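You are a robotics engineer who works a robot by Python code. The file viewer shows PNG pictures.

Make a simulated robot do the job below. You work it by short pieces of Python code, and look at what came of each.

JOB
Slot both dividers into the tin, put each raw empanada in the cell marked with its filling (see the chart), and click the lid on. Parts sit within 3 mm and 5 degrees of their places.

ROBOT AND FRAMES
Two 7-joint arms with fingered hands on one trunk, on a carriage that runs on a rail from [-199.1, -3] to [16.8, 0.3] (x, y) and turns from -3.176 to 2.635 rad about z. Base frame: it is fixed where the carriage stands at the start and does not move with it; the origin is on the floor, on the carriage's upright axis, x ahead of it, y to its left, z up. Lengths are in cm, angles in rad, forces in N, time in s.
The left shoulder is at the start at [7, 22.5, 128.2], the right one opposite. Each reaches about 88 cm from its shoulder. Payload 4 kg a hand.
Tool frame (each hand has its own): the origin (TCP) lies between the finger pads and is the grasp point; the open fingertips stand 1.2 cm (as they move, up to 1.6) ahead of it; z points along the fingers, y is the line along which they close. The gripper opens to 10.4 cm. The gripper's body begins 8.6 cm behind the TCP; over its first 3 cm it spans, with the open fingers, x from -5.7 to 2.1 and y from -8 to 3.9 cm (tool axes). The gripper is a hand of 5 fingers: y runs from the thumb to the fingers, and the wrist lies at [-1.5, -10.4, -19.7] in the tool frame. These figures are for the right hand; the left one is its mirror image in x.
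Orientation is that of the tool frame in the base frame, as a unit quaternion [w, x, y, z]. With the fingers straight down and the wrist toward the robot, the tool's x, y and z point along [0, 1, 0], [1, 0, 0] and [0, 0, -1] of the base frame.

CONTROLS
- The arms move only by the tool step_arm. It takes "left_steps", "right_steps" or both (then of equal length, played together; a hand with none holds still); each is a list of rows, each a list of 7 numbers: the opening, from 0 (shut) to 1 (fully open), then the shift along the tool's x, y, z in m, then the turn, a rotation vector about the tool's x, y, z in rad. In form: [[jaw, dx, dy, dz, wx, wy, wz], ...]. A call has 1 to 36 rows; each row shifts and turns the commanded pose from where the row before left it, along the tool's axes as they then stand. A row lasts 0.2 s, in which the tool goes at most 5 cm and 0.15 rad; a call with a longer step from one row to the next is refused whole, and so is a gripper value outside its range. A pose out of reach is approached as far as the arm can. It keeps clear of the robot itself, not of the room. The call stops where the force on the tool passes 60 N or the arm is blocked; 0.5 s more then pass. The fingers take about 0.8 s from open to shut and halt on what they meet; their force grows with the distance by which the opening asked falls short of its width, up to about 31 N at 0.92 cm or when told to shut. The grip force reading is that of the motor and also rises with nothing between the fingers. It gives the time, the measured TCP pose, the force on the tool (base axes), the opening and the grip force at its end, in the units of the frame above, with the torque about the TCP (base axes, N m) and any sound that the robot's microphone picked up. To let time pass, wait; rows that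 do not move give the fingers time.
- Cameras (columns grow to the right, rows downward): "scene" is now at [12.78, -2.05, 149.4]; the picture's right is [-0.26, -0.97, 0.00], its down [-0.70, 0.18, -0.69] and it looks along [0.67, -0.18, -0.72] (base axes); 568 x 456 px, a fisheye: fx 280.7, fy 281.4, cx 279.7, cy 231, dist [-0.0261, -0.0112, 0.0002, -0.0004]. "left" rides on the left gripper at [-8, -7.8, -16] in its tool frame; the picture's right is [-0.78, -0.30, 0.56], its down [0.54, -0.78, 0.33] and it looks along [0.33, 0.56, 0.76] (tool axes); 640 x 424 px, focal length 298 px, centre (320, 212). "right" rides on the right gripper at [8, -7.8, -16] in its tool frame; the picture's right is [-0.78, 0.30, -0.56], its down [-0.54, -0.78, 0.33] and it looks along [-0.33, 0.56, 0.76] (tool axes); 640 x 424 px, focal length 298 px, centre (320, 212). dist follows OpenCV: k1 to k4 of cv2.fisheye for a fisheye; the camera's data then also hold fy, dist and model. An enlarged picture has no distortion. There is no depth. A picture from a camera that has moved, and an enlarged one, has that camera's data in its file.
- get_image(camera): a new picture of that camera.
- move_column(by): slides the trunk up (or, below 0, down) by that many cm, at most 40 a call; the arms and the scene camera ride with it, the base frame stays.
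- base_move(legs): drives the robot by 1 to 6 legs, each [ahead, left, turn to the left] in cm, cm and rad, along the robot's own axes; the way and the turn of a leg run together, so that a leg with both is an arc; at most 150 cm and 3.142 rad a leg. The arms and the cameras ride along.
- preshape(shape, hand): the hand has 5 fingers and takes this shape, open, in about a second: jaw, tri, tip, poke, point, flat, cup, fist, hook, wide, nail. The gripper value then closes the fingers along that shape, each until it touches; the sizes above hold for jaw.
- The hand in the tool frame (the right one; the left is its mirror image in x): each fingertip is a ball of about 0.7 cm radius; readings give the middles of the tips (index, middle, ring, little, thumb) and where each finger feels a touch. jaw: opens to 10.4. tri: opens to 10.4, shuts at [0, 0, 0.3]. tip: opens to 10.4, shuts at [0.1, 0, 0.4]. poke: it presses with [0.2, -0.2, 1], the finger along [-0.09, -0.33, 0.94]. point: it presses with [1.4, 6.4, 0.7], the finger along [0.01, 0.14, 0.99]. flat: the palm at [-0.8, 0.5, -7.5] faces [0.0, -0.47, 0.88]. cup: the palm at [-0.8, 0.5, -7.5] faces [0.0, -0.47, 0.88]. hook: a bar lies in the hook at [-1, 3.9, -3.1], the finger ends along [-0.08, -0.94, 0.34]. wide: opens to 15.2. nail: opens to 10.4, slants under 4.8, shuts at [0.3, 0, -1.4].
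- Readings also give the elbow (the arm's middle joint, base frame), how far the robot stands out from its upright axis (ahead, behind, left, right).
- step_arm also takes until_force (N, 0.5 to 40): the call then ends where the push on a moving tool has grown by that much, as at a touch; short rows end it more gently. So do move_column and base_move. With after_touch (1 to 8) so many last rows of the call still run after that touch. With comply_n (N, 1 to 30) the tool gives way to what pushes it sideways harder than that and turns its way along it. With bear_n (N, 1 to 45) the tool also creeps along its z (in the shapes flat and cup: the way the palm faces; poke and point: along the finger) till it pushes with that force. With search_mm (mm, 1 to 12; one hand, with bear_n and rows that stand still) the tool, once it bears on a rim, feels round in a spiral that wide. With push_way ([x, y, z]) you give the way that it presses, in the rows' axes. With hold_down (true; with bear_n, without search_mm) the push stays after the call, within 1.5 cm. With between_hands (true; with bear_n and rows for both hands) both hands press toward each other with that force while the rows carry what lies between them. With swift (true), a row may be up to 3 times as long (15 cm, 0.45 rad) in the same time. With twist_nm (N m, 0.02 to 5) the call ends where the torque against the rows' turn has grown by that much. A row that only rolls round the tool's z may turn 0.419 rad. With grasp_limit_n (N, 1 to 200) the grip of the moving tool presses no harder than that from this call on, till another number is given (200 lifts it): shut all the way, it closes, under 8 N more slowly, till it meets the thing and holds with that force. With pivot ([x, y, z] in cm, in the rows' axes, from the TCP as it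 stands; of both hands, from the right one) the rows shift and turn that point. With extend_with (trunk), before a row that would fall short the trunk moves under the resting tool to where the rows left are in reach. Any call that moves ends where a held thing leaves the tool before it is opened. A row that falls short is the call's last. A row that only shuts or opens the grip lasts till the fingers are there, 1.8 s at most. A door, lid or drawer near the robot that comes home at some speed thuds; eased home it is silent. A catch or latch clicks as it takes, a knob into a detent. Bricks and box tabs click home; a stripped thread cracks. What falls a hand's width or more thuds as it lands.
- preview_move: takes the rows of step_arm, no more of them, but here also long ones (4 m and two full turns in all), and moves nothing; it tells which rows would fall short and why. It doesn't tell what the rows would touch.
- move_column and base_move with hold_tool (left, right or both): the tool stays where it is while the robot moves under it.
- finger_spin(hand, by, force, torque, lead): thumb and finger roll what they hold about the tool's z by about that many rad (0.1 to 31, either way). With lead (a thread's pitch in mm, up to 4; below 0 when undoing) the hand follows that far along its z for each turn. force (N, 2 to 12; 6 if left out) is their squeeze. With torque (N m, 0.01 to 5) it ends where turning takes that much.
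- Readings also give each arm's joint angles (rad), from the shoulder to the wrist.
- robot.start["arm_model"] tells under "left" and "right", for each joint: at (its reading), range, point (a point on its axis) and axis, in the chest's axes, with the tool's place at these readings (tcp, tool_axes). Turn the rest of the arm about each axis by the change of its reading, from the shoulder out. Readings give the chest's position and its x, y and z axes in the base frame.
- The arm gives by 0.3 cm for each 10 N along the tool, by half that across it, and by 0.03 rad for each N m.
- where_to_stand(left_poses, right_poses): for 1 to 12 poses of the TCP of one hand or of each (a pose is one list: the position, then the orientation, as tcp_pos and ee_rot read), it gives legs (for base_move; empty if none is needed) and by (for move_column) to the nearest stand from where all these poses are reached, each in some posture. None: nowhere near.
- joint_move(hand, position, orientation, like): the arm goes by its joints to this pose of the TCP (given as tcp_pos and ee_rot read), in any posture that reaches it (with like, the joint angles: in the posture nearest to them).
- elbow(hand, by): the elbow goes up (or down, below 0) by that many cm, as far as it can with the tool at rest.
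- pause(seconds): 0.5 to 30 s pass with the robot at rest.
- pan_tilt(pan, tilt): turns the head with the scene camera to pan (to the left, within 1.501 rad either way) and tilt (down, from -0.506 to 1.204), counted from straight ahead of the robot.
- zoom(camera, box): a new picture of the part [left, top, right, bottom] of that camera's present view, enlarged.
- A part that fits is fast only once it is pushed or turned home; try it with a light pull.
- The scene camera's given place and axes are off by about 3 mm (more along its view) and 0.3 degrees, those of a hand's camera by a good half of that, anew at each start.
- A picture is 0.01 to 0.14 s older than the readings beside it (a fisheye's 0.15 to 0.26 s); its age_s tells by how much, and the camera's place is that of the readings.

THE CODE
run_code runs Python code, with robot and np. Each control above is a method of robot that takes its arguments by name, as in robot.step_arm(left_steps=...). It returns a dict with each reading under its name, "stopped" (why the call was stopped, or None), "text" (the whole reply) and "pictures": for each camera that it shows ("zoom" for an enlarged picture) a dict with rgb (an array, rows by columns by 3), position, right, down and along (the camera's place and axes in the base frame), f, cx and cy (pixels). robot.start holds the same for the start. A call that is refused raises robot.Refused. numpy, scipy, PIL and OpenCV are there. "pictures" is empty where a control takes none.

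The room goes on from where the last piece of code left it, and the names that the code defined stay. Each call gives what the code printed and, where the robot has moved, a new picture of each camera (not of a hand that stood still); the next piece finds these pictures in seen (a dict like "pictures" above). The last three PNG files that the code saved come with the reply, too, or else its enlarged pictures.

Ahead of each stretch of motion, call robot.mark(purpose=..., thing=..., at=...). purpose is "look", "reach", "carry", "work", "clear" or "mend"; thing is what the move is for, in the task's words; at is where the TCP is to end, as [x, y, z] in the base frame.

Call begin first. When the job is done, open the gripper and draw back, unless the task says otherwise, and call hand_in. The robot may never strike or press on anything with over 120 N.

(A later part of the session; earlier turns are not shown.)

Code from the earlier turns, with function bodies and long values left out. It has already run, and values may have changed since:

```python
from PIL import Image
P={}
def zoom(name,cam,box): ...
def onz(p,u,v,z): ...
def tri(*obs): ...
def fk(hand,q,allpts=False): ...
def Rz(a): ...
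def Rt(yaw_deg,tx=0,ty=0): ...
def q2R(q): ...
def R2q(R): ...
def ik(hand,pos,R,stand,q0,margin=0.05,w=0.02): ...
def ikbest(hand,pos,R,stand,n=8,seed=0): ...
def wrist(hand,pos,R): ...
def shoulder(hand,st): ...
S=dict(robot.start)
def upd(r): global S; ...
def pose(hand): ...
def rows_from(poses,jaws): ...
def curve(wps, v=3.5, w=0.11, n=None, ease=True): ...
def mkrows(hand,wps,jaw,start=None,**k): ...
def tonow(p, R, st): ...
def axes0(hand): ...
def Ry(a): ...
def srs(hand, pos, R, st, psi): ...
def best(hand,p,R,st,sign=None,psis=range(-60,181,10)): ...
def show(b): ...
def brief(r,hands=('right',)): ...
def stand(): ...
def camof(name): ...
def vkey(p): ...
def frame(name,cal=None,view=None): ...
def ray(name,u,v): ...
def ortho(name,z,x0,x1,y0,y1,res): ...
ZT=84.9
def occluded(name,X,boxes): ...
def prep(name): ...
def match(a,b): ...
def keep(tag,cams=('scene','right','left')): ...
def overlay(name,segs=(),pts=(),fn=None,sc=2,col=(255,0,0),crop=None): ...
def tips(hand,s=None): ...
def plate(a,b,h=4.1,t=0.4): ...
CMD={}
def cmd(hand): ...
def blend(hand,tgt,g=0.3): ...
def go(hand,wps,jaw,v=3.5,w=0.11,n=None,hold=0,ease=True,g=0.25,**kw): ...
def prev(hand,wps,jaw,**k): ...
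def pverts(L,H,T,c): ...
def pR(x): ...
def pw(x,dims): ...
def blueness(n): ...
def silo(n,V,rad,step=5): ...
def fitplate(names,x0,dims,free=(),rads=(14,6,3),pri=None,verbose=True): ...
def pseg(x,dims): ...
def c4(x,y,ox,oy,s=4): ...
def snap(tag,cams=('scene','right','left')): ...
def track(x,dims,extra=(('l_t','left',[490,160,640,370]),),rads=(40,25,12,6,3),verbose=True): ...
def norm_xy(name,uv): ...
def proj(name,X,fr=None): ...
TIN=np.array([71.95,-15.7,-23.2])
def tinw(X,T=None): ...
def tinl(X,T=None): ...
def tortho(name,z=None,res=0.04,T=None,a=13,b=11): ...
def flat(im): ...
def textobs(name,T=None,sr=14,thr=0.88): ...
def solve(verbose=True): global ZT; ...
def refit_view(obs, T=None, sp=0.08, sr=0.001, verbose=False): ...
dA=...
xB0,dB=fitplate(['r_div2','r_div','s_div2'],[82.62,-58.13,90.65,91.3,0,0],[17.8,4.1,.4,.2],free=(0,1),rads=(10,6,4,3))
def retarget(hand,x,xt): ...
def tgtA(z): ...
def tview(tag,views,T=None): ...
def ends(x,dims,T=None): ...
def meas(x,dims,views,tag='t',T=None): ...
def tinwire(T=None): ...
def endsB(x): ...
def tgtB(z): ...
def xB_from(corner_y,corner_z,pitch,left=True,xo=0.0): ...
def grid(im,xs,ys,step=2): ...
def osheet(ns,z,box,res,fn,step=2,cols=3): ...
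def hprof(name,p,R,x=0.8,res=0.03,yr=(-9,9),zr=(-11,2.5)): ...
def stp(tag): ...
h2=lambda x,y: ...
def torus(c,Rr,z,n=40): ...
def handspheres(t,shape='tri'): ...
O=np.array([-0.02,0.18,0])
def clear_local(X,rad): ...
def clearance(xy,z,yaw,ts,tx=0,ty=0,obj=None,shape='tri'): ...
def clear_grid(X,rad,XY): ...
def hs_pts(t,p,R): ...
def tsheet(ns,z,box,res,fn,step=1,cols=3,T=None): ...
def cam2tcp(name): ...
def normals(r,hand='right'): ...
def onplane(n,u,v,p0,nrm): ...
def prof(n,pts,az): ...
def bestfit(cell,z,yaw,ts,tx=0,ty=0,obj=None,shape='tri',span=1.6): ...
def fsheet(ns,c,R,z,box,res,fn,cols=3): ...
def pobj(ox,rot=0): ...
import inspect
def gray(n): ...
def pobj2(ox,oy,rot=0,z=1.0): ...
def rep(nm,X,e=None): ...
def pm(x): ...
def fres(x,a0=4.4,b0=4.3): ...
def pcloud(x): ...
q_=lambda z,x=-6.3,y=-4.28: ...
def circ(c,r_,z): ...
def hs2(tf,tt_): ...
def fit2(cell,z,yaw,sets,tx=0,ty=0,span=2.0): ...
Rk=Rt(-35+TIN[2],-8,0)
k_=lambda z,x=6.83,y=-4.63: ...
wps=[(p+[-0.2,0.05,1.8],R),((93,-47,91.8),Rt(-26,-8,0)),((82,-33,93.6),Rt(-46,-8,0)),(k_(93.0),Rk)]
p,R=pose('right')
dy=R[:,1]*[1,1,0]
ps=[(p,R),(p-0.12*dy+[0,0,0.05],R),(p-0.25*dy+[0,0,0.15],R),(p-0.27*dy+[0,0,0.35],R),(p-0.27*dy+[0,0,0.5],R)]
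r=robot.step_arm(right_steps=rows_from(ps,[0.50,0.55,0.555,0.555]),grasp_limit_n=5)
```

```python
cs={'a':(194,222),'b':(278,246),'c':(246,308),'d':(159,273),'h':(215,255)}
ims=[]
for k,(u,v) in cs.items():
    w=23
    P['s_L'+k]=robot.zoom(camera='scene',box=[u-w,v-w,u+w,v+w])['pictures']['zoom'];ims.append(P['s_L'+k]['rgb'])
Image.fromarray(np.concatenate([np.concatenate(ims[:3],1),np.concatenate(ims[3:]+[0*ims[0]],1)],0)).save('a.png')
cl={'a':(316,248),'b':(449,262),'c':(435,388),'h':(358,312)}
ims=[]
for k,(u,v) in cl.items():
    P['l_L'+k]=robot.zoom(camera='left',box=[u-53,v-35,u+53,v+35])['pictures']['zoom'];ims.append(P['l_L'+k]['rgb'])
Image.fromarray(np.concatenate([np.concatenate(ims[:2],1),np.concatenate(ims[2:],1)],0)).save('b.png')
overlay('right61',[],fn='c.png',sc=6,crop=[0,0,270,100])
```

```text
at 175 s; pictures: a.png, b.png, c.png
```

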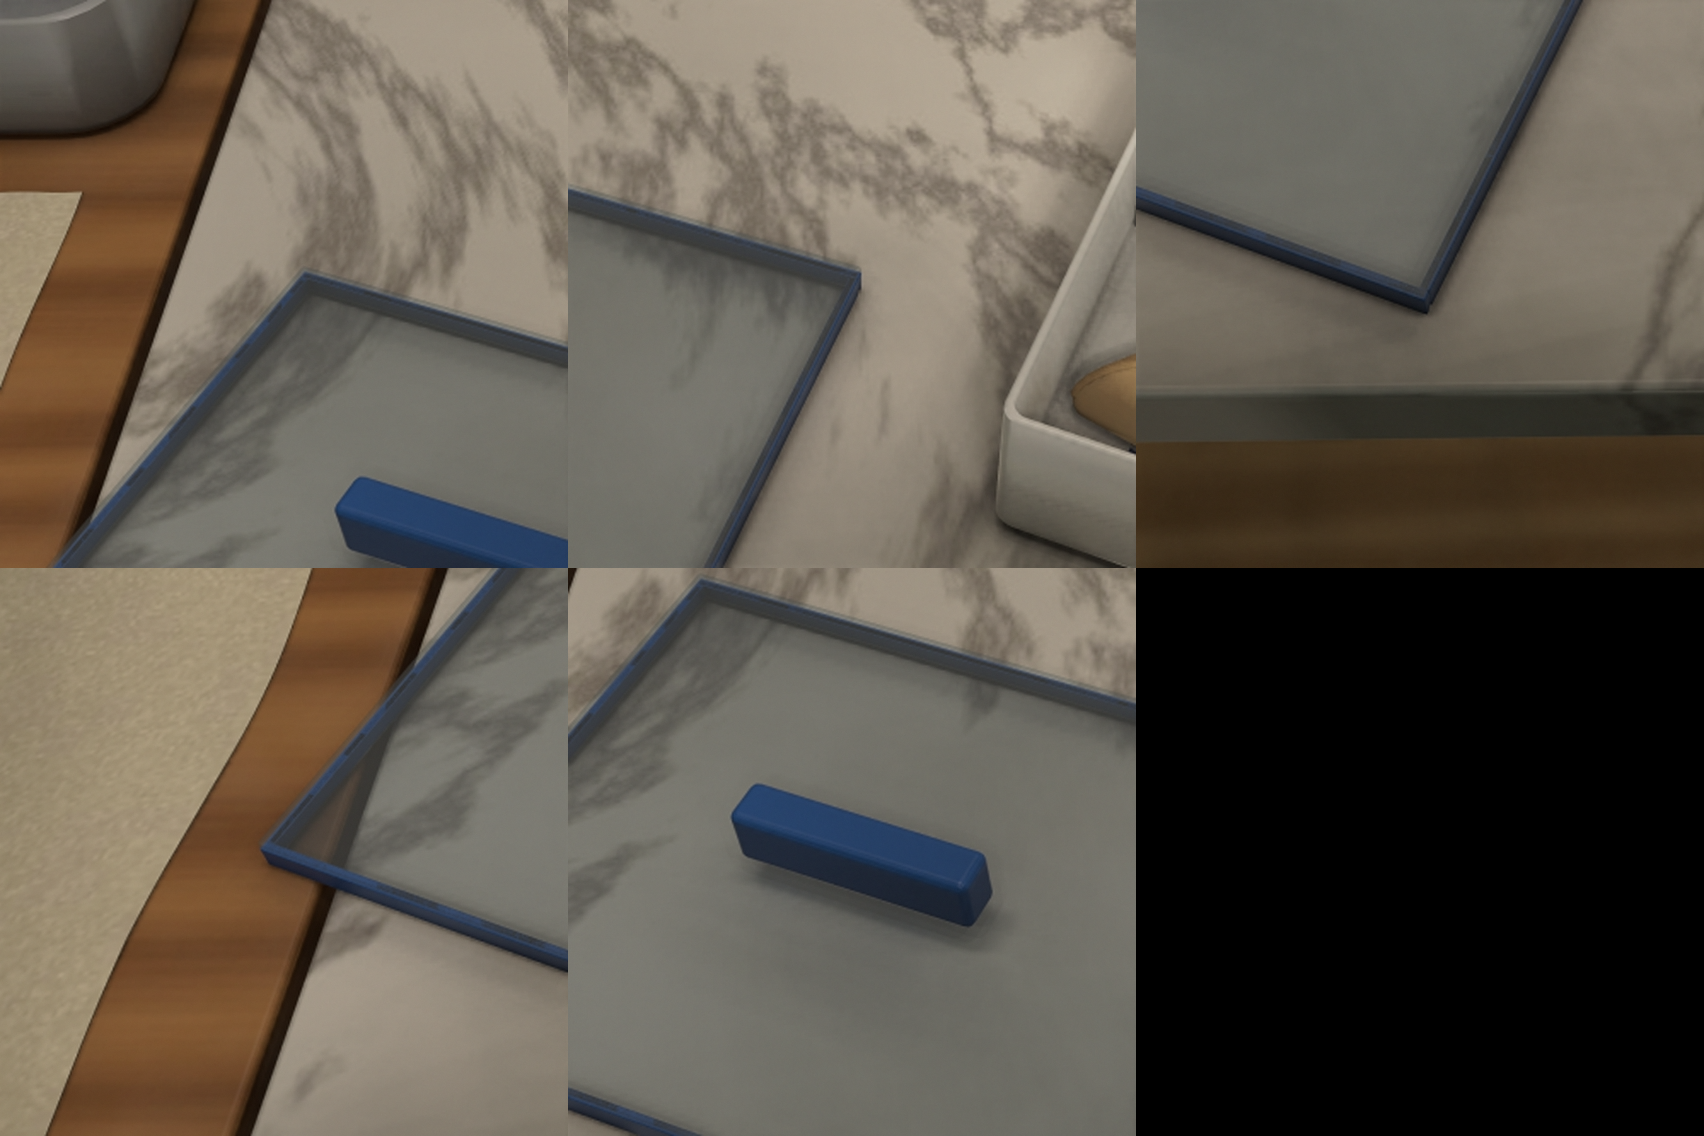

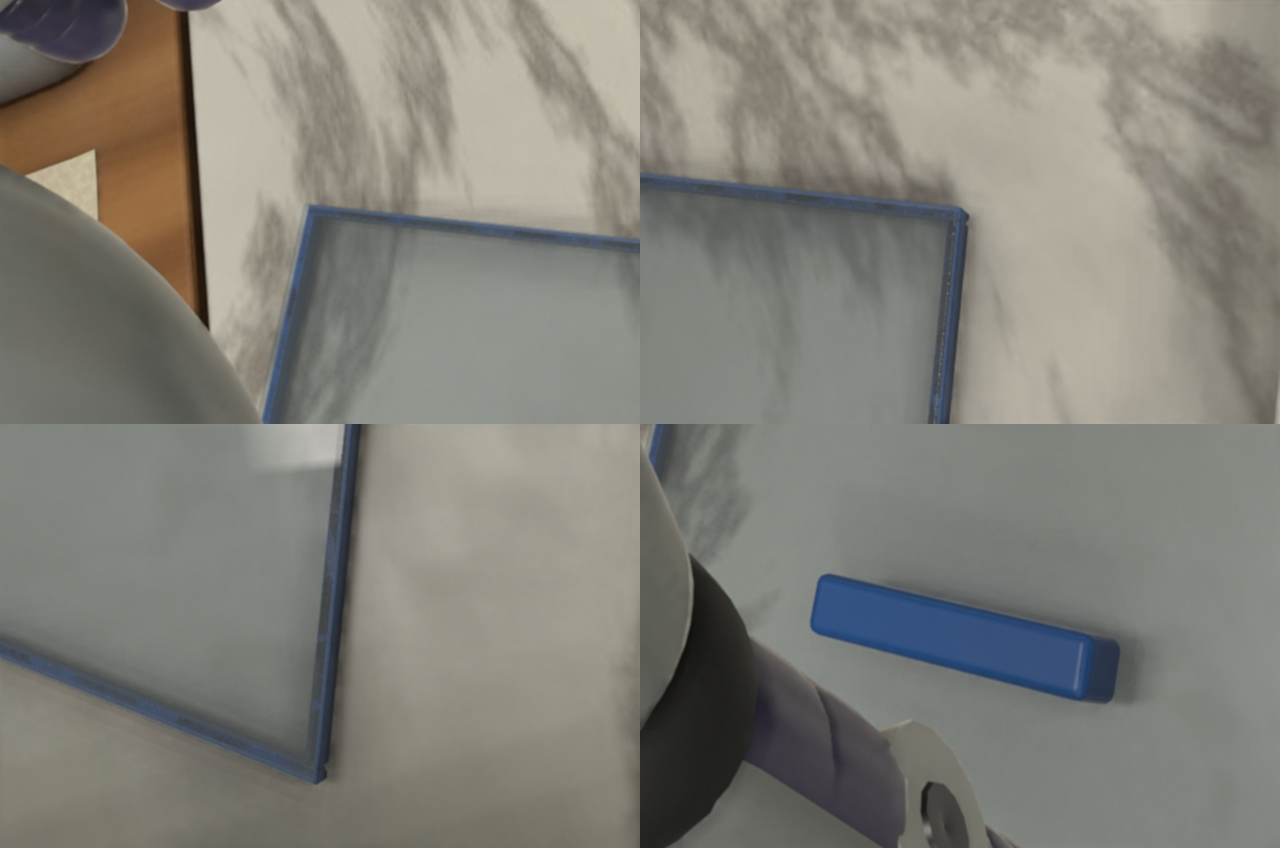

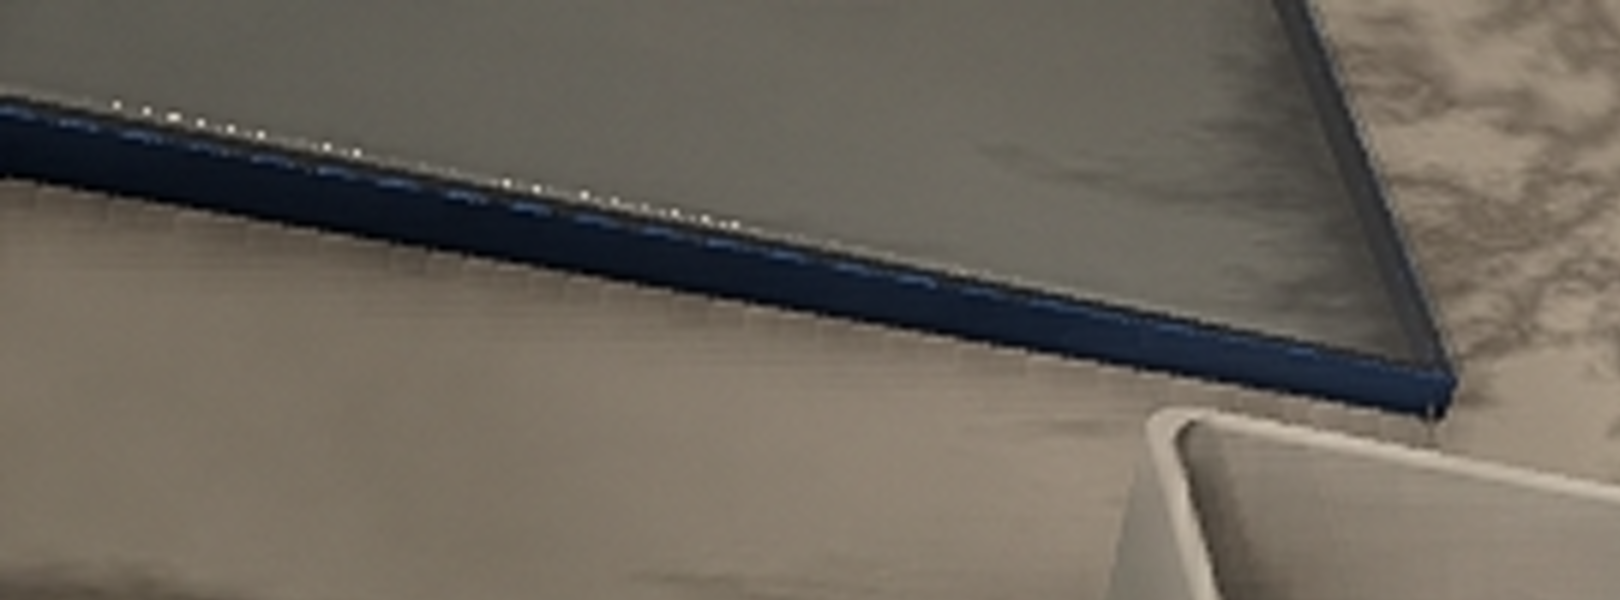

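```python
A,e=tri(('s_La',305,272),('l_La',309,205));print('a',A,e)
B,e=tri(('s_Lb',293,273),('l_Lb',322,208));print('b',B,e)
C,e=tri(('s_Lc',292,299),('l_Lc',321,354));print('c',C,e)
zl=np.mean([A[2],B[2],C[2]]);D=onz('s_Ld',262,282,zl);print('d',D)
print('c bottom',onz('s_Lc',291,313,ZT),'d bottom',onz('s_Ld',268,297,ZT))
for u,v in ((A,B),(B,C),(C,D),(D,A)): print(np.linalg.norm((u-v)[:2]).round(2),np.degrees(np.arctan2(*(u-v)[1::-1])).round(2))
print('centre',(A+B+C+D)/4)
H=[]
for s_,l_ in zip([(754,782),(986,852),(962,888),(730,817)],[(820,573),(1090,635),(1083,699),(809,632)]):
    X,e=tri(('s_Lh',s_[0]-568,s_[1]-568),('l_Lh',l_[0]-640,l_[1]-424));H.append(X);print(X,e)
H=np.array(H);print(H.mean(0),np.linalg.norm(H[0]-H[1]),np.linalg.norm(H[1]-H[2]))
```

```text
a [82.337 24.059 85.952] [0.001 0.001]
b [73.973  1.358 85.804] [0.02 0.02]
c [55.954  7.998 85.776] [0.048 0.048]
d [64.353 30.803 85.844]
c bottom [55.909  8.121 85.125] d bottom [64.322 30.865 85.125]
24.19 69.77
19.2 -20.23
24.3 -110.22
19.21 159.44
centre [69.154 16.055 85.844]
[71.189 19.533 88.151] [0.041 0.041]
[68.488 12.171 88.206] [0.021 0.021]
[67.097 12.649 88.244] [0.068 0.068]
[69.724 19.953 88.276] [0.017 0.017]
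[69.125 16.077 88.219] 7.84255367178846 1.470733475725347
at 175 s; pictures: none, as the robot has not moved
```

```python
LC=np.array([69.14,16.06]);LY=69.7;TC=tinw(O)[0][:2];print(TC)
st=stand()
for dz in (0,6,12):
    s2=(st[0],st[1],st[2],st[3]+dz)
    print('right dz',dz)
    for nm,pp,yaw in (('pick',np.r_[LC,87.1],LY-90),('lift',np.r_[LC,94],LY-90),('put',np.r_[TC,92.2],66.8)):
        print('  ',nm,show(best('right',pp,Rt(yaw),s2,sign=-1)))
for h in (0.258,0,-0.2,-0.4):
  for dz in (0,8):
    s2=(st[0],st[1],h,st[3]+dz)
    print('left h',h,'dz',dz)
    for nm,pp,yaw in (('pick',np.r_[LC,87.1],LY-90),('put',np.r_[TC,92.2],-113.2),('put2',np.r_[TC,92.2],66.8)):
        print('  ',nm,show(best('left',pp,Rt(yaw),s2,sign=-1)))
print(S['left_joint angles'],S.get('left_elbow'),S.get('right_elbow'))
```

```text
[ 72.003 -15.527]
right dz 0
   pick m0.46 psi70 [ 1.66  0.06 -1.96  1.58  1.12 -1.55  2.21] e[ 62. -11. 119.]
   lift m0.45 psi60 [ 1.89  0.05 -2.01  1.62  1.33 -1.49  2.19] e[ 60. -11. 126.]
   put m0.59 psi90 [ 1.3   1.32 -1.4   1.92  1.72 -0.9  -0.4 ] e[ 47. -49. 114.]
right dz 6
   pick m0.43 psi70 [ 1.56  0.03 -2.03  1.51  1.04 -1.48  2.25] e[ 62. -10. 121.]
   lift m0.45 psi70 [ 1.68  0.07 -1.95  1.59  1.13 -1.56  2.2 ] e[ 62. -11. 125.]
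   put m0.63 psi80 [ 1.49  1.29 -1.8   1.88  1.74 -0.68 -0.46] e[ 48. -48. 121.]
right dz 12
   pick m0.44 psi80 [ 1.35  0.04 -1.96  1.4   0.84 -1.5   2.2 ] e[ 61. -11. 120.]
   lift m0.44 psi70 [ 1.57  0.04 -2.02  1.52  1.05 -1.49  2.24] e[ 62. -10. 128.]
   put m0.71 psi80 [ 1.2   1.24 -1.62  1.8   1.66 -0.61 -0.5 ] e[ 48. -47. 124.]
left h 0.258 dz 0
   pick m0.69 psi80 [ 1.56  0.53 -1.84  1.82  0.96 -0.85  0.95] e[ 43.  47. 115.]
   put none
   put2 none
left h 0.258 dz 8
   pick m0.79 psi90 [ 1.27  0.52 -1.71  1.72  0.76 -0.85  0.88] e[ 41.  46. 115.]
   put none
   put2 none
left h 0 dz 0
   pick m0.47 psi80 [ 1.57  0.91 -1.88  2.05  0.84 -0.91  1.08] e[ 46.  48. 116.]
   put m0.32 psi90 [ 1.5  -0.08 -1.61  0.85  2.13 -1.21 -1.17] e[ 57.  18. 114.]
   put2 none
left h 0 dz 8
   pick m0.57 psi80 [ 1.36  0.87 -1.87  1.94  0.63 -0.82  1.15] e[ 46.  47. 119.]
   put m0.28 psi100 [ 1.32 -0.12 -1.51  0.76  1.95 -1.19 -1.25] e[ 56.  17. 116.]
   put2 none
left h -0.2 dz 0
   pick m0.32 psi80 [ 1.58  1.23 -1.91  2.2   0.77 -0.93  1.12] e[ 47.  49. 116.]
   put m0.67 psi90 [ 1.5   0.27 -1.59  1.18  2.06 -1.11 -1.01] e[ 62.  21. 114.]
   put2 m0.16 psi60 [ 1.74 -0.24 -2.03  0.99  1.62 -1.78  2.51] e[ 57.   5. 121.]
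left h -0.2 dz 8
   pick m0.43 psi80 [ 1.23  1.17 -1.76  2.09  0.54 -0.86  1.19] e[ 47.  48. 119.]
   put m0.64 psi90 [ 1.38  0.24 -1.64  1.11  2.03 -1.03 -1.1 ] e[ 61.  20. 118.]
   put2 m0.17 psi80 [ 1.46 -0.23 -1.84  0.91  1.25 -1.84  2.51] e[ 58.   5. 120.]
left h -0.4 dz 0
   pick m0.19 psi30 [-0.57  2.35 -0.21  2.32  0.13 -0.53  2.25] e[ 54.  35. 135.]
   put m0.86 psi90 [ 1.49  0.6  -1.58  1.43  2.   -1.05 -0.88] e[ 65.  23. 114.]
   put2 m0.34 psi50 [ 1.88 -0.   -2.21  1.27  1.8  -1.67  2.67] e[ 61.   4. 126.]
left h -0.4 dz 8
   pick m0.31 psi70 [ 1.49  1.45 -2.14  2.2   0.41 -0.79  1.37] e[ 50.  47. 123.]
   put m0.93 psi100 [ 1.23  0.56 -1.39  1.37  1.79 -1.07 -0.93] e[ 64.  22. 115.]
   put2 m0.29 psi50 [ 1.73 -0.04 -2.28  1.2   1.73 -1.57  2.7 ] e[ 61.   2. 129.]
[1.901, 0.08, -1.386, 1.593, 1.257, -1.73, 1.459] [47.99, 32.79, 127.8] [55.52, -40.43, 112.29]
at 175 s; pictures: none, as the robot has not moved
```

```python
RL=Rt(LY-90);pL=np.r_[LC,87.2]
p,R=pose('right')
psA=[(p+[0,0,z],R) for z in (0,0.5,1.5,2.9,4.6)]
psB=curve([psA[-1],(p+[-0.2,-0.7,6.6],Rt(-56,-8.3,0)),(np.array([74,-30,100.]),Rt(-36,-8,0))],n=9,ease=False)
# ease out the end
psB=curve([psA[-1],(p+[-0.2,-0.7,6.6],Rt(-56,-8.3,0)),(np.array([74,-30,100.]),Rt(-36,-8,0))],n=10,ease=True)
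psR=psA+psB[2:]
rowsR=rows_from(psR,[0.555]*(len(psR)-1));n=len(rowsR)
pl,Rl=pose('left');print(pl,n)
psL=curve([(pl,Rl),(np.array([68.9,13.0,101.]),Rt(-10)),(np.r_[LC,92.5],RL),(np.r_[LC,90.2],RL)],v=3.3,w=0.1,n=n)
rowsL=rows_from(psL,np.linspace(1,0.36,n+1)[1:])
print(np.array([a for a,b in psR]).round(1).tolist());print(np.array([a for a,b in psL]).round(1).tolist())
print(robot.preview_move(left_steps=rowsL,right_steps=rowsR)['text'])
print(np.abs(np.array(rowsL)[:,1:]).max(0),np.abs(np.array(rowsR)[:,1:]).max(0))
```

```text
[ 68.31   4.26 114.82] 13
[[76.4, -22.2, 87.9], [76.4, -22.2, 88.4], [76.4, -22.2, 89.4], [76.4, -22.2, 90.8], [76.4, -22.2, 92.5], [76.2, -22.7, 94.1], [76.0, -23.4, 95.3], [75.8, -24.2, 96.4], [75.5, -25.1, 97.4], [75.2, -26.1, 98.3], [74.9, -27.2, 99.1], [74.5, -28.5, 99.6], [74.2, -29.5, 99.9], [74.0, -30.0, 100.0]]
[[68.3, 4.3, 114.8], [68.3, 4.8, 114.2], [68.4, 6.0, 112.7], [68.5, 7.4, 110.7], [68.6, 8.8, 108.6], [68.7, 10.1, 106.5], [68.8, 11.3, 104.4], [68.9, 12.5, 102.1], [68.9, 13.5, 99.9], [69.0, 14.6, 97.7], [69.1, 15.6, 95.4], [69.1, 16.0, 92.9], [69.1, 16.1, 91.1], [69.1, 16.1, 90.2]]
every row is in reach
left fingertips at the last pose, as now bent (base frame): [[74.3, 13.5, 89.8], [75.0, 15.1, 89.7], [75.7, 16.7, 90.1], [75.9, 18.2, 92.0], [63.5, 18.1, 89.9]]
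right fingertips at the last pose, as now bent (base frame): [[77.4, -31.4, 100.2], [76.3, -32.9, 100.2], [71.3, -31.2, 105.7], [70.4, -32.0, 106.2], [71.0, -27.9, 99.3]]
[0.014 0.004 0.024 0.    0.    0.067] [0.012 0.007 0.017 0.001 0.007 0.05 ]
at 175 s; pictures: scene
```

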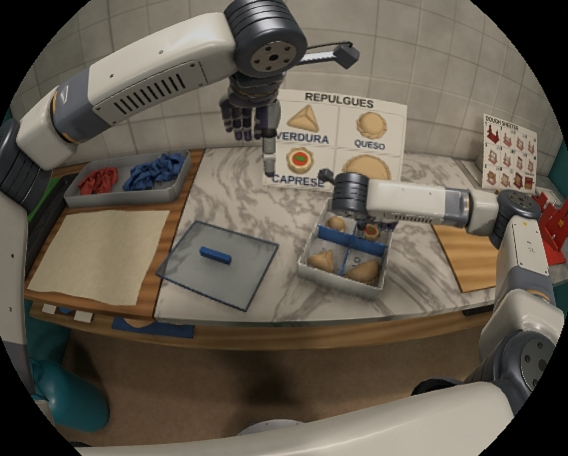

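```python
robot.mark(purpose='reach',thing='lid',at=pL.round(1).tolist())
r=robot.preshape(shape='tri',hand='left');upd(r)
robot.mark(purpose='clear',thing='caprese empanada',at=[74,-30,100])
r=robot.step_arm(right_steps=rowsR[:4]);upd(r);print(r['stopped'],r['right_force'],pose('right')[0])
if not r['stopped']:
    robot.mark(purpose='reach',thing='lid',at=pL.round(1).tolist())
    pl,Rl=pose('left');n=12
    psL=curve([(pl,Rl),(np.array([68.9,13.0,101.]),Rt(-10)),(np.r_[LC,92.5],RL),(np.r_[LC,90.2],RL)],v=3.3,w=0.1,n=n)
    rowsL=rows_from(psL,np.linspace(1,0.36,n+1)[1:])+[[0.36,0,0,0,0,0,0]]
    rr=rowsR[4:];rr=rr+[[0.555,0,0,0,0,0,0]]*(len(rowsL)-len(rr))
    r=robot.step_arm(left_steps=rowsL,right_steps=rr);brief(r,('left','right'));CMD['right']=None;CMD['left']=blend('left',(np.r_[LC,90.2],RL),0.25)
    print(r['left_fingertips'])
    zoom('s_t68','scene',[295,195,400,305]);zoom('l_h68','left',[230,170,430,390]);zoom('s_h68','scene',[185,215,255,285]);
```

```text
None [0.8, 0.3, -0.4] [ 76.25 -22.08  92.5 ]
t 180.5 stopped: None | base [16.2, 0.04, 0.258] chest z 116.37
  left [69.15 16.15 90.19] ypr [-20.11  -0.16   0.03] F [0.3, -0.5, 0.0] T [-0.03, 0.02, -0.01] w 3.63 grip 0.0 q [1.426, 0.567, -1.588, 1.847, 0.974, -1.03, 0.813]
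  right [ 73.92 -29.96 100.03] ypr [-36.35  -7.8   -0.09] F [0.5, -0.4, 0.4] T [0.01, 0.0, -0.02] w 5.74 grip 0.1 q [1.583, 1.412, -1.522, 2.187, 0.826, -1.677, 1.607]
   ["left joints allow a turn about the tool's z of: [3.316, -2.443]", "right joints allow a turn about the tool's z of: [1.396, -4.363]"]
[[-0.86, 2.59, 0.38], [0.94, 2.57, 0.42], [2.49, -0.72, -5.57], [3.62, -0.77, -6.27], [-0.01, -2.65, 0.34]]
s_t68 (568, 568, 3) 1325.8 -65.8 182.9
l_h68 (424, 640, 3) 573.6 300.7 80.9
s_h68 (568, 568, 3) 2115.1 754.8 132.1
at 181 s; pictures: scene, right, left, 500_zoom.png, 501_zoom.png, 502_zoom.png
```

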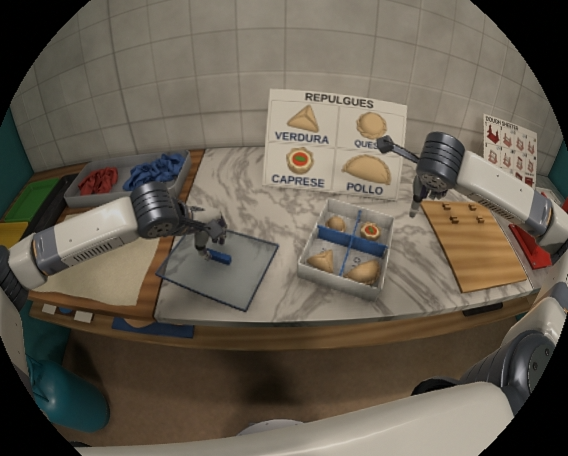

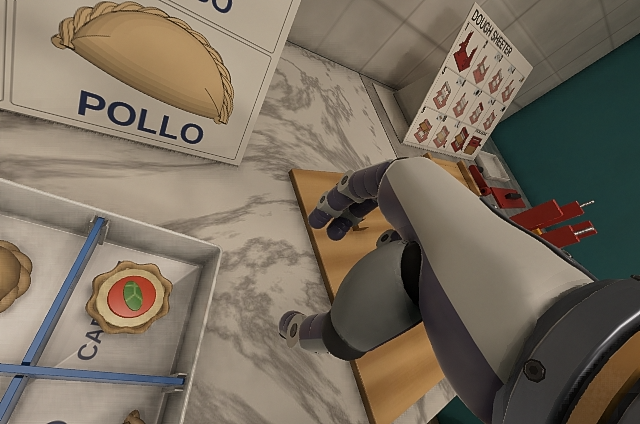

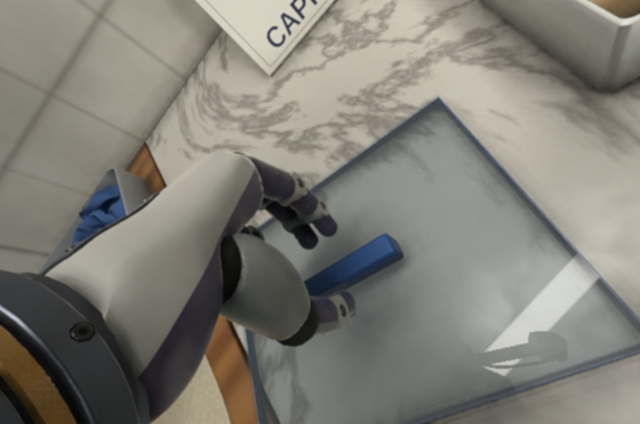

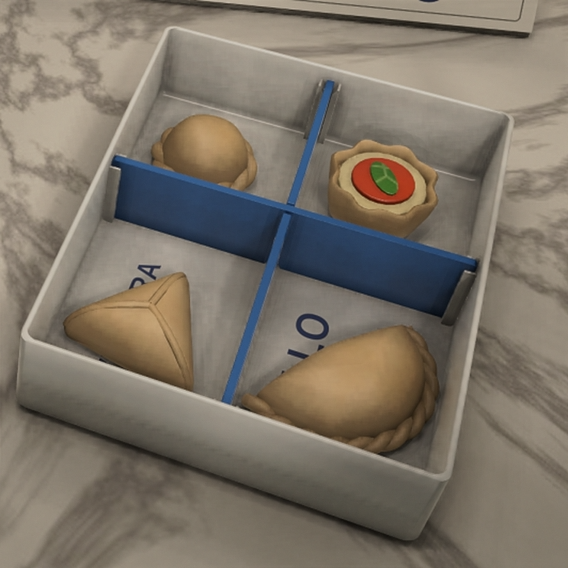

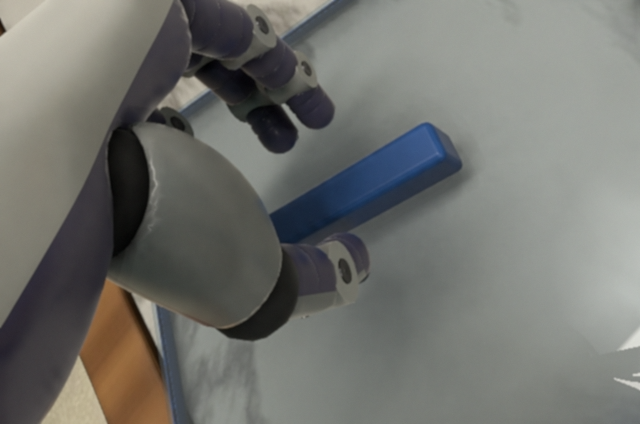

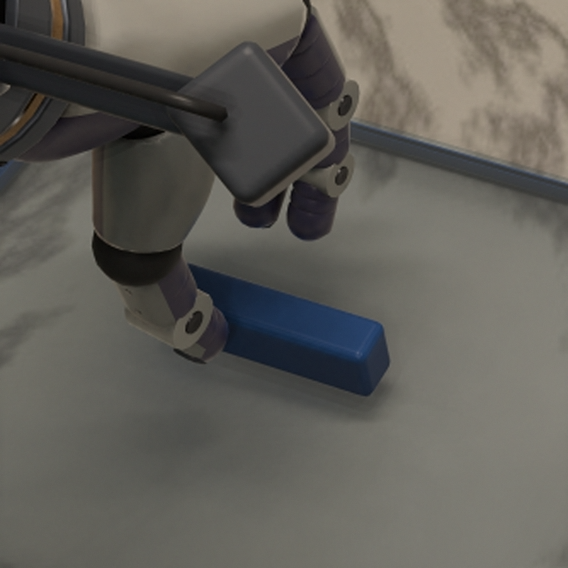

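```python
LH=np.array([12.125,9.6]);LZ=0.72
def lidwire(c,Rl):
    # c: centre of the skirt's lower edge, Rl: lid axes (x long)
    q=np.array([[1,1],[1,-1],[-1,-1],[-1,1],[1,1]],float)
    W=lambda h,z:np.c_[q*h,np.full(5,z)]@Rl.T+c
    return [W(LH,0),W(LH,LZ),W(np.array([3.92,0.73]),3.09),W(np.array([3.92,0.73]),LZ)]
snap('68')
L0=(np.r_[LC,ZT],Rz(np.radians(LY)))
overlay('left68',lidwire(*L0),fn='a.png',sc=2)
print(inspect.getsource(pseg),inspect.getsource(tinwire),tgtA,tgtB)
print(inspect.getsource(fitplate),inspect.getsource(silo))
```

```text
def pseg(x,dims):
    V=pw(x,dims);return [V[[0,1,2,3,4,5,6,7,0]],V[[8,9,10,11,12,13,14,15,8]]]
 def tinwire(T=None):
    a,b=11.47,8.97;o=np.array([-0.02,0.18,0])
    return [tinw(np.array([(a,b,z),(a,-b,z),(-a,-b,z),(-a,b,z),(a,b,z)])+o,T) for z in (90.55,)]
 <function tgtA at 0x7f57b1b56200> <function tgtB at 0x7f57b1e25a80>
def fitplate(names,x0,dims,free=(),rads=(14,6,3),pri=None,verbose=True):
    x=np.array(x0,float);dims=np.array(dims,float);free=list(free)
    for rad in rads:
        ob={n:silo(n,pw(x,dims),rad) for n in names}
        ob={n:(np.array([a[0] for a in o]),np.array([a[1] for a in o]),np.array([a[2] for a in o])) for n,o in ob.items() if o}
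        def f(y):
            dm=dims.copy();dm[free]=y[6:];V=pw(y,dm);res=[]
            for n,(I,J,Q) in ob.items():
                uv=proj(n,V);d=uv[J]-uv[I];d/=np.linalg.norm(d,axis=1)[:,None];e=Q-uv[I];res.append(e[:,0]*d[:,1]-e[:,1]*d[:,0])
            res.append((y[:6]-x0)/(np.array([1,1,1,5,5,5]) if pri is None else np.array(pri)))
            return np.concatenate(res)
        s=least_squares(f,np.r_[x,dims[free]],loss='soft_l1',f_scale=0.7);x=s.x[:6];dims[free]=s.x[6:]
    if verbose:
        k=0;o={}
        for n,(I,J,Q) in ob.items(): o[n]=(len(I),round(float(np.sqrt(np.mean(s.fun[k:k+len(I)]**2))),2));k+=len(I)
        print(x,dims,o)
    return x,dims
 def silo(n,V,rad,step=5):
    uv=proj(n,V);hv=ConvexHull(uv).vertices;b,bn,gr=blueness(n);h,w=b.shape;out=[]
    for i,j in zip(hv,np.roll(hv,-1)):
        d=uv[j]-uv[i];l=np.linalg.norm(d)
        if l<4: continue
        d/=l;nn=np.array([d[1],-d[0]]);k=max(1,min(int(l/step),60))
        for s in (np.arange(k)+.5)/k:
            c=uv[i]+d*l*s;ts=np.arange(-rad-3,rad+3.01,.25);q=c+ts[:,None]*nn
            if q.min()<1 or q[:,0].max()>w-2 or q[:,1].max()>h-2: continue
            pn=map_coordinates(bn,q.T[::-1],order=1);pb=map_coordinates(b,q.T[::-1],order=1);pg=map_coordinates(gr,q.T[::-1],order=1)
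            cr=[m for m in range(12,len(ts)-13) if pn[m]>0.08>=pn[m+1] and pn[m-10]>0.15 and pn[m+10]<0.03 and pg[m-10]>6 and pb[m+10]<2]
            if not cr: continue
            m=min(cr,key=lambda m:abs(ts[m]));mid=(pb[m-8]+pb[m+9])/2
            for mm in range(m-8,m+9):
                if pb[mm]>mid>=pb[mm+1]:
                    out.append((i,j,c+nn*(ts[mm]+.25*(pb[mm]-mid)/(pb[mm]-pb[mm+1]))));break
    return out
at 181 s; pictures: a.png
```

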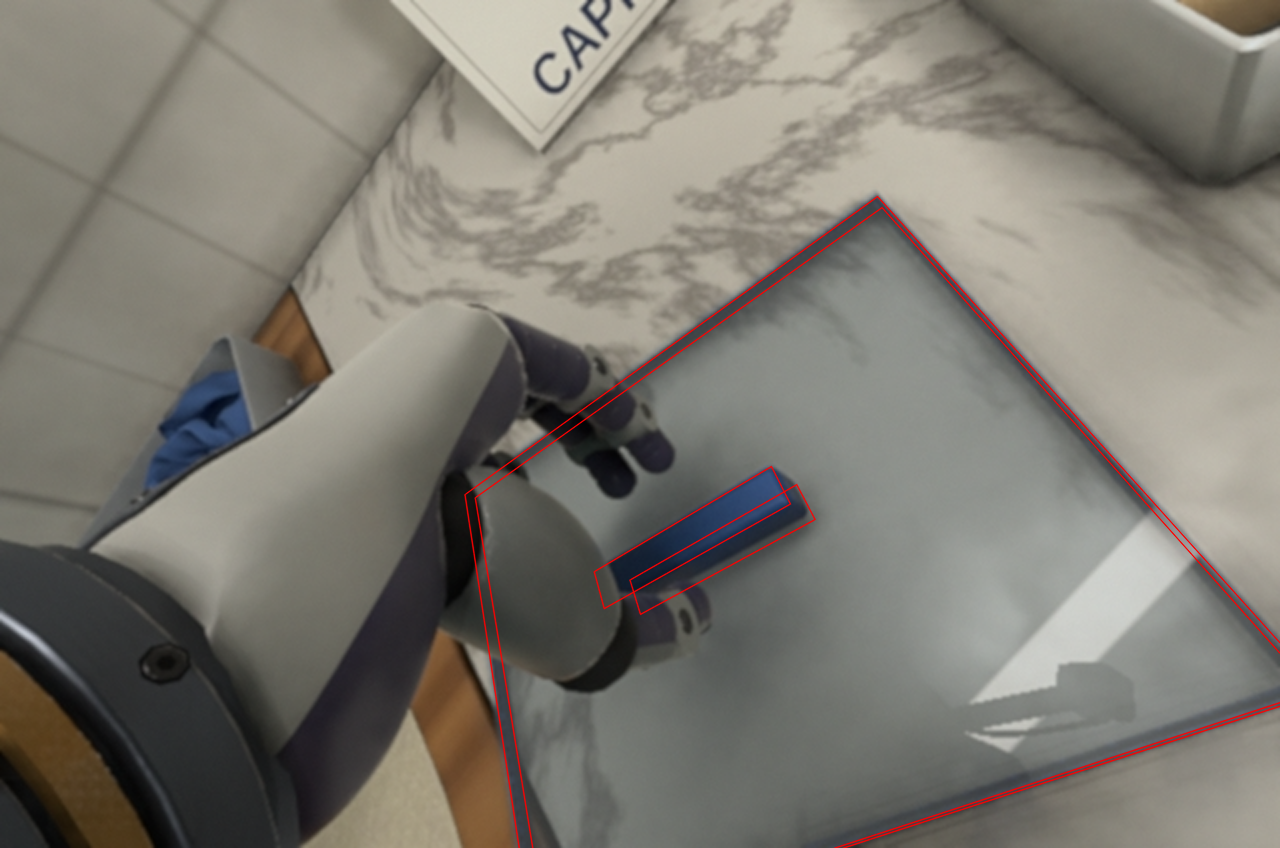

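```python
print(tri(('s_Lh',973-568,928-568),('l_Lh',1114-640,704-424)),tri(('s_Lh',994-568,893-568),('l_Lh',1121-640,641-424)))
print(tri(('s_h68',370,397),('l_h68',465,169)))
ns=tview('69',[('s_t','scene',[295,195,400,305]),('r_t','right',[0,170,260,424])])
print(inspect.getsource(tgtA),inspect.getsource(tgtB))
segs=tinwire()+pseg(tgtA(),dA)+pseg(tgtB(),dB)
overlay('s_t69',segs,fn='a.png',sc=2);overlay('r_t69',segs,fn='b.png',sc=2)
```

```text
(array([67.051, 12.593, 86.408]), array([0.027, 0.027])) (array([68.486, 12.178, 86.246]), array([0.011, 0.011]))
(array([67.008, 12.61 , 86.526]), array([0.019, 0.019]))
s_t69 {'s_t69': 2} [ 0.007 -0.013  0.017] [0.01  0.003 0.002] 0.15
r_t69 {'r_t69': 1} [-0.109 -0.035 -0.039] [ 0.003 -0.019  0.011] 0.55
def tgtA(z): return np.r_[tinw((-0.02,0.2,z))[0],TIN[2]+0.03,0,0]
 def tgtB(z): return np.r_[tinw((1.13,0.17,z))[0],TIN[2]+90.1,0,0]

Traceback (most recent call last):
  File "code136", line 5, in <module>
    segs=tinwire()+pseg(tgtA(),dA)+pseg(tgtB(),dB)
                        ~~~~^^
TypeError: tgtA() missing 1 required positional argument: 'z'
at 181 s; pictures: 507_zoom.png, 508_zoom.png
```

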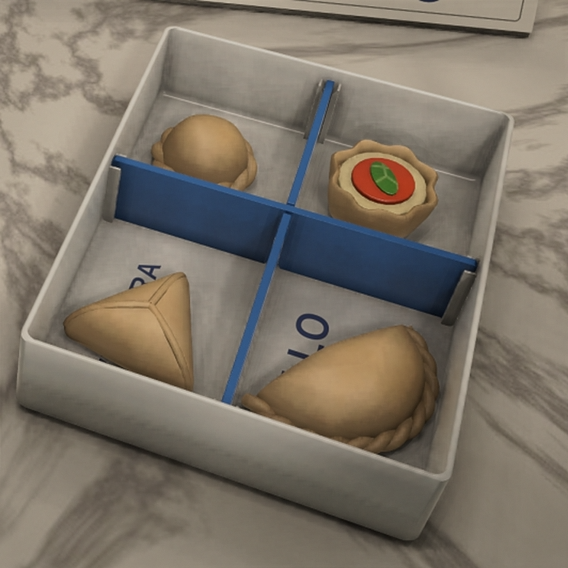

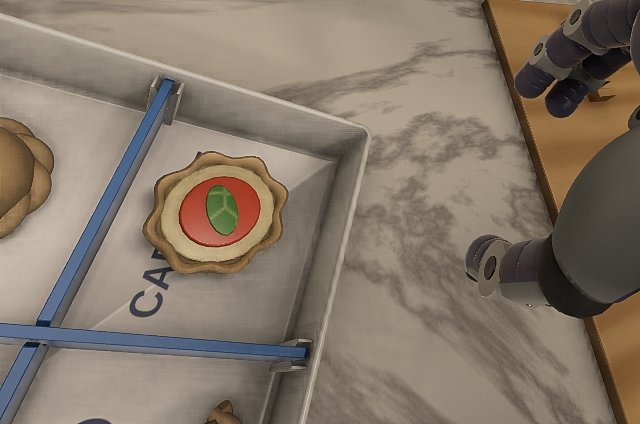

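```python
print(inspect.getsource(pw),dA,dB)
topA=tinw(np.array([[-11.3,0.2,89.92],[11.3,0.2,89.92]]));topB=tinw(np.array([[1.17,-8.6,89.92],[1.17,9.0,89.92]]))
overlay('s_t69',tinwire()+[topA,topB],fn='a.png',sc=2);overlay('r_t69',tinwire()+[topA,topB],fn='b.png',sc=2)
```

```text
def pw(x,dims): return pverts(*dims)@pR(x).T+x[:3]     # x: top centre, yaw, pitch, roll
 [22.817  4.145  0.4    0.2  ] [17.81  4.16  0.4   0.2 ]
at 181 s; pictures: a.png, b.png
```

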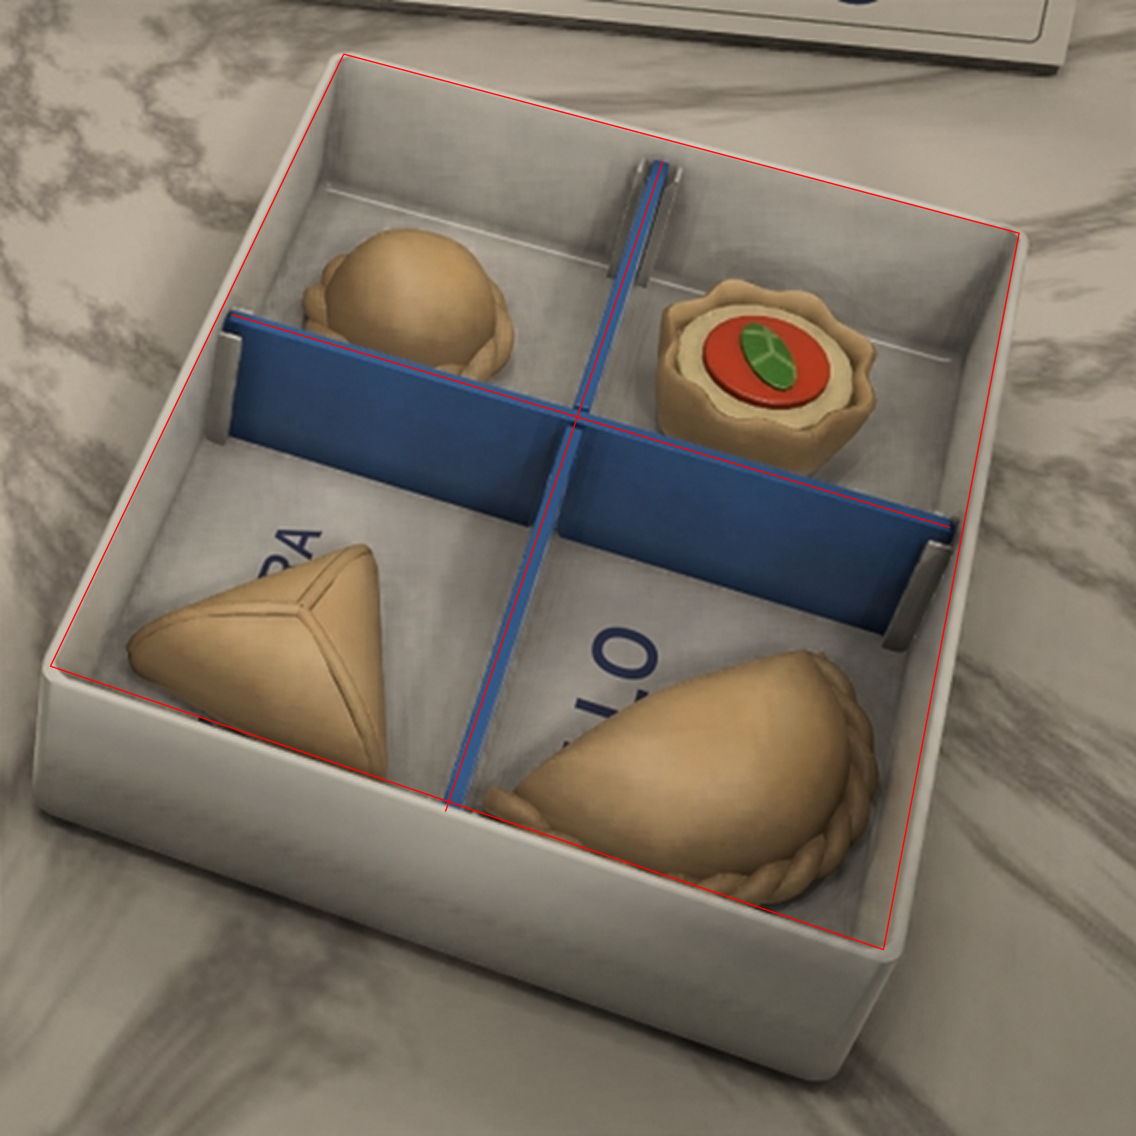

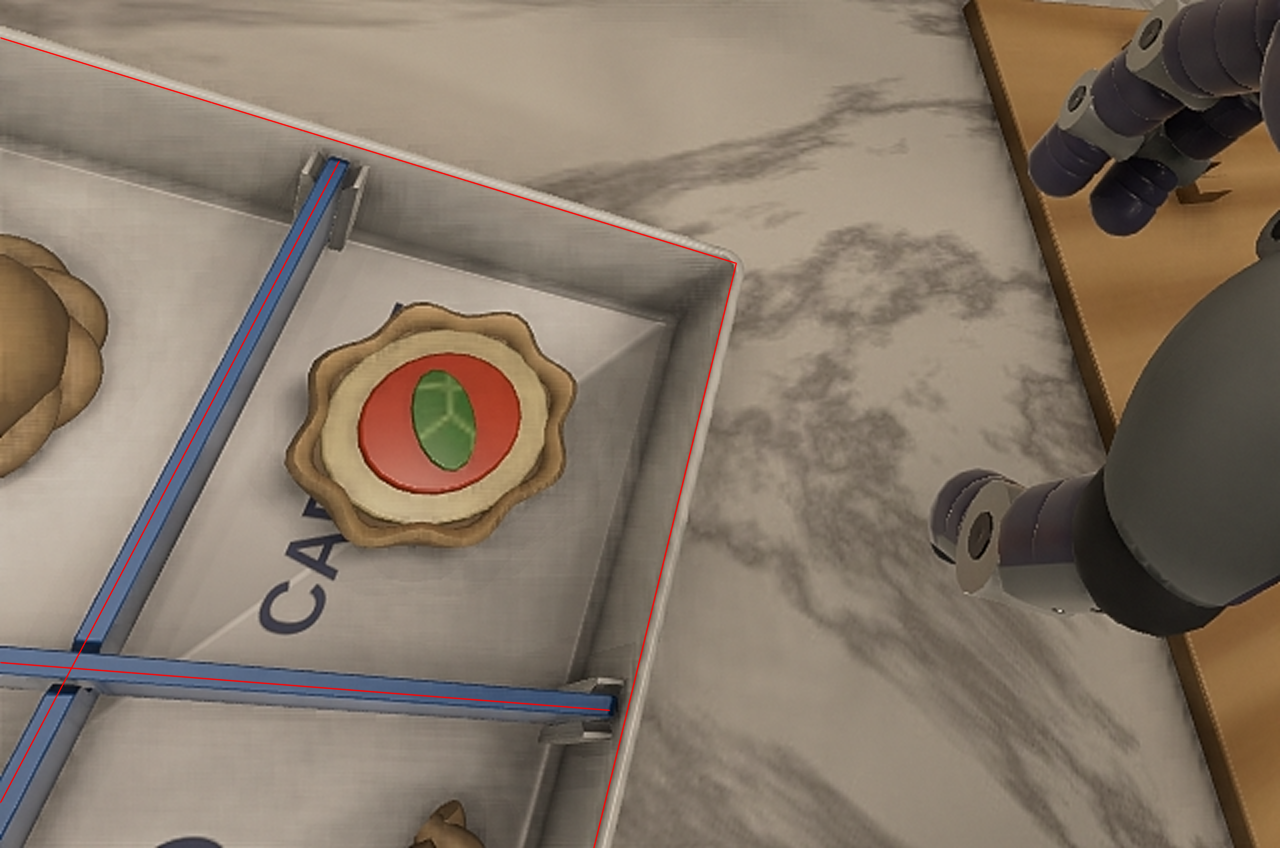

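```python
pL=np.r_[LC+[0,-0.02],87.4]
robot.mark(purpose='reach',thing='lid',at=pL.round(1).tolist())
r=go('left',[(pL,RL)],(0.36,0.29),v=0.55,until_force=2.5,grasp_limit_n=10);normals(r,'left');print(r['left_fingertips'])
zoom('l_h70','left',[230,170,430,390]);
overlay('l_h70',lidwire(*L0),fn='a.png',sc=2)
```

```text
t 182.7 stopped: None | base [16.2, 0.04, 0.258] chest z 116.37
  left [69.14 16.03 87.28] ypr [-20.11  -0.16   0.03] F [-0.2, -0.8, -0.2] T [0.02, 0.0, 0.01] w 3.01 grip 0.1 q [1.374, 0.559, -1.606, 1.827, 0.913, -0.998, 0.827]
   ["left joints allow a turn about the tool's z of: [3.316, -2.443]"]
   no touch
[[-0.96, 2.22, 0.4], [0.87, 2.15, 0.36], [2.49, -0.72, -5.57], [3.62, -0.71, -6.1], [0.03, -2.23, 0.26]]
l_h70 (424, 640, 3) 573.6 300.7 80.9
at 183 s; pictures: scene, left, a.png
```

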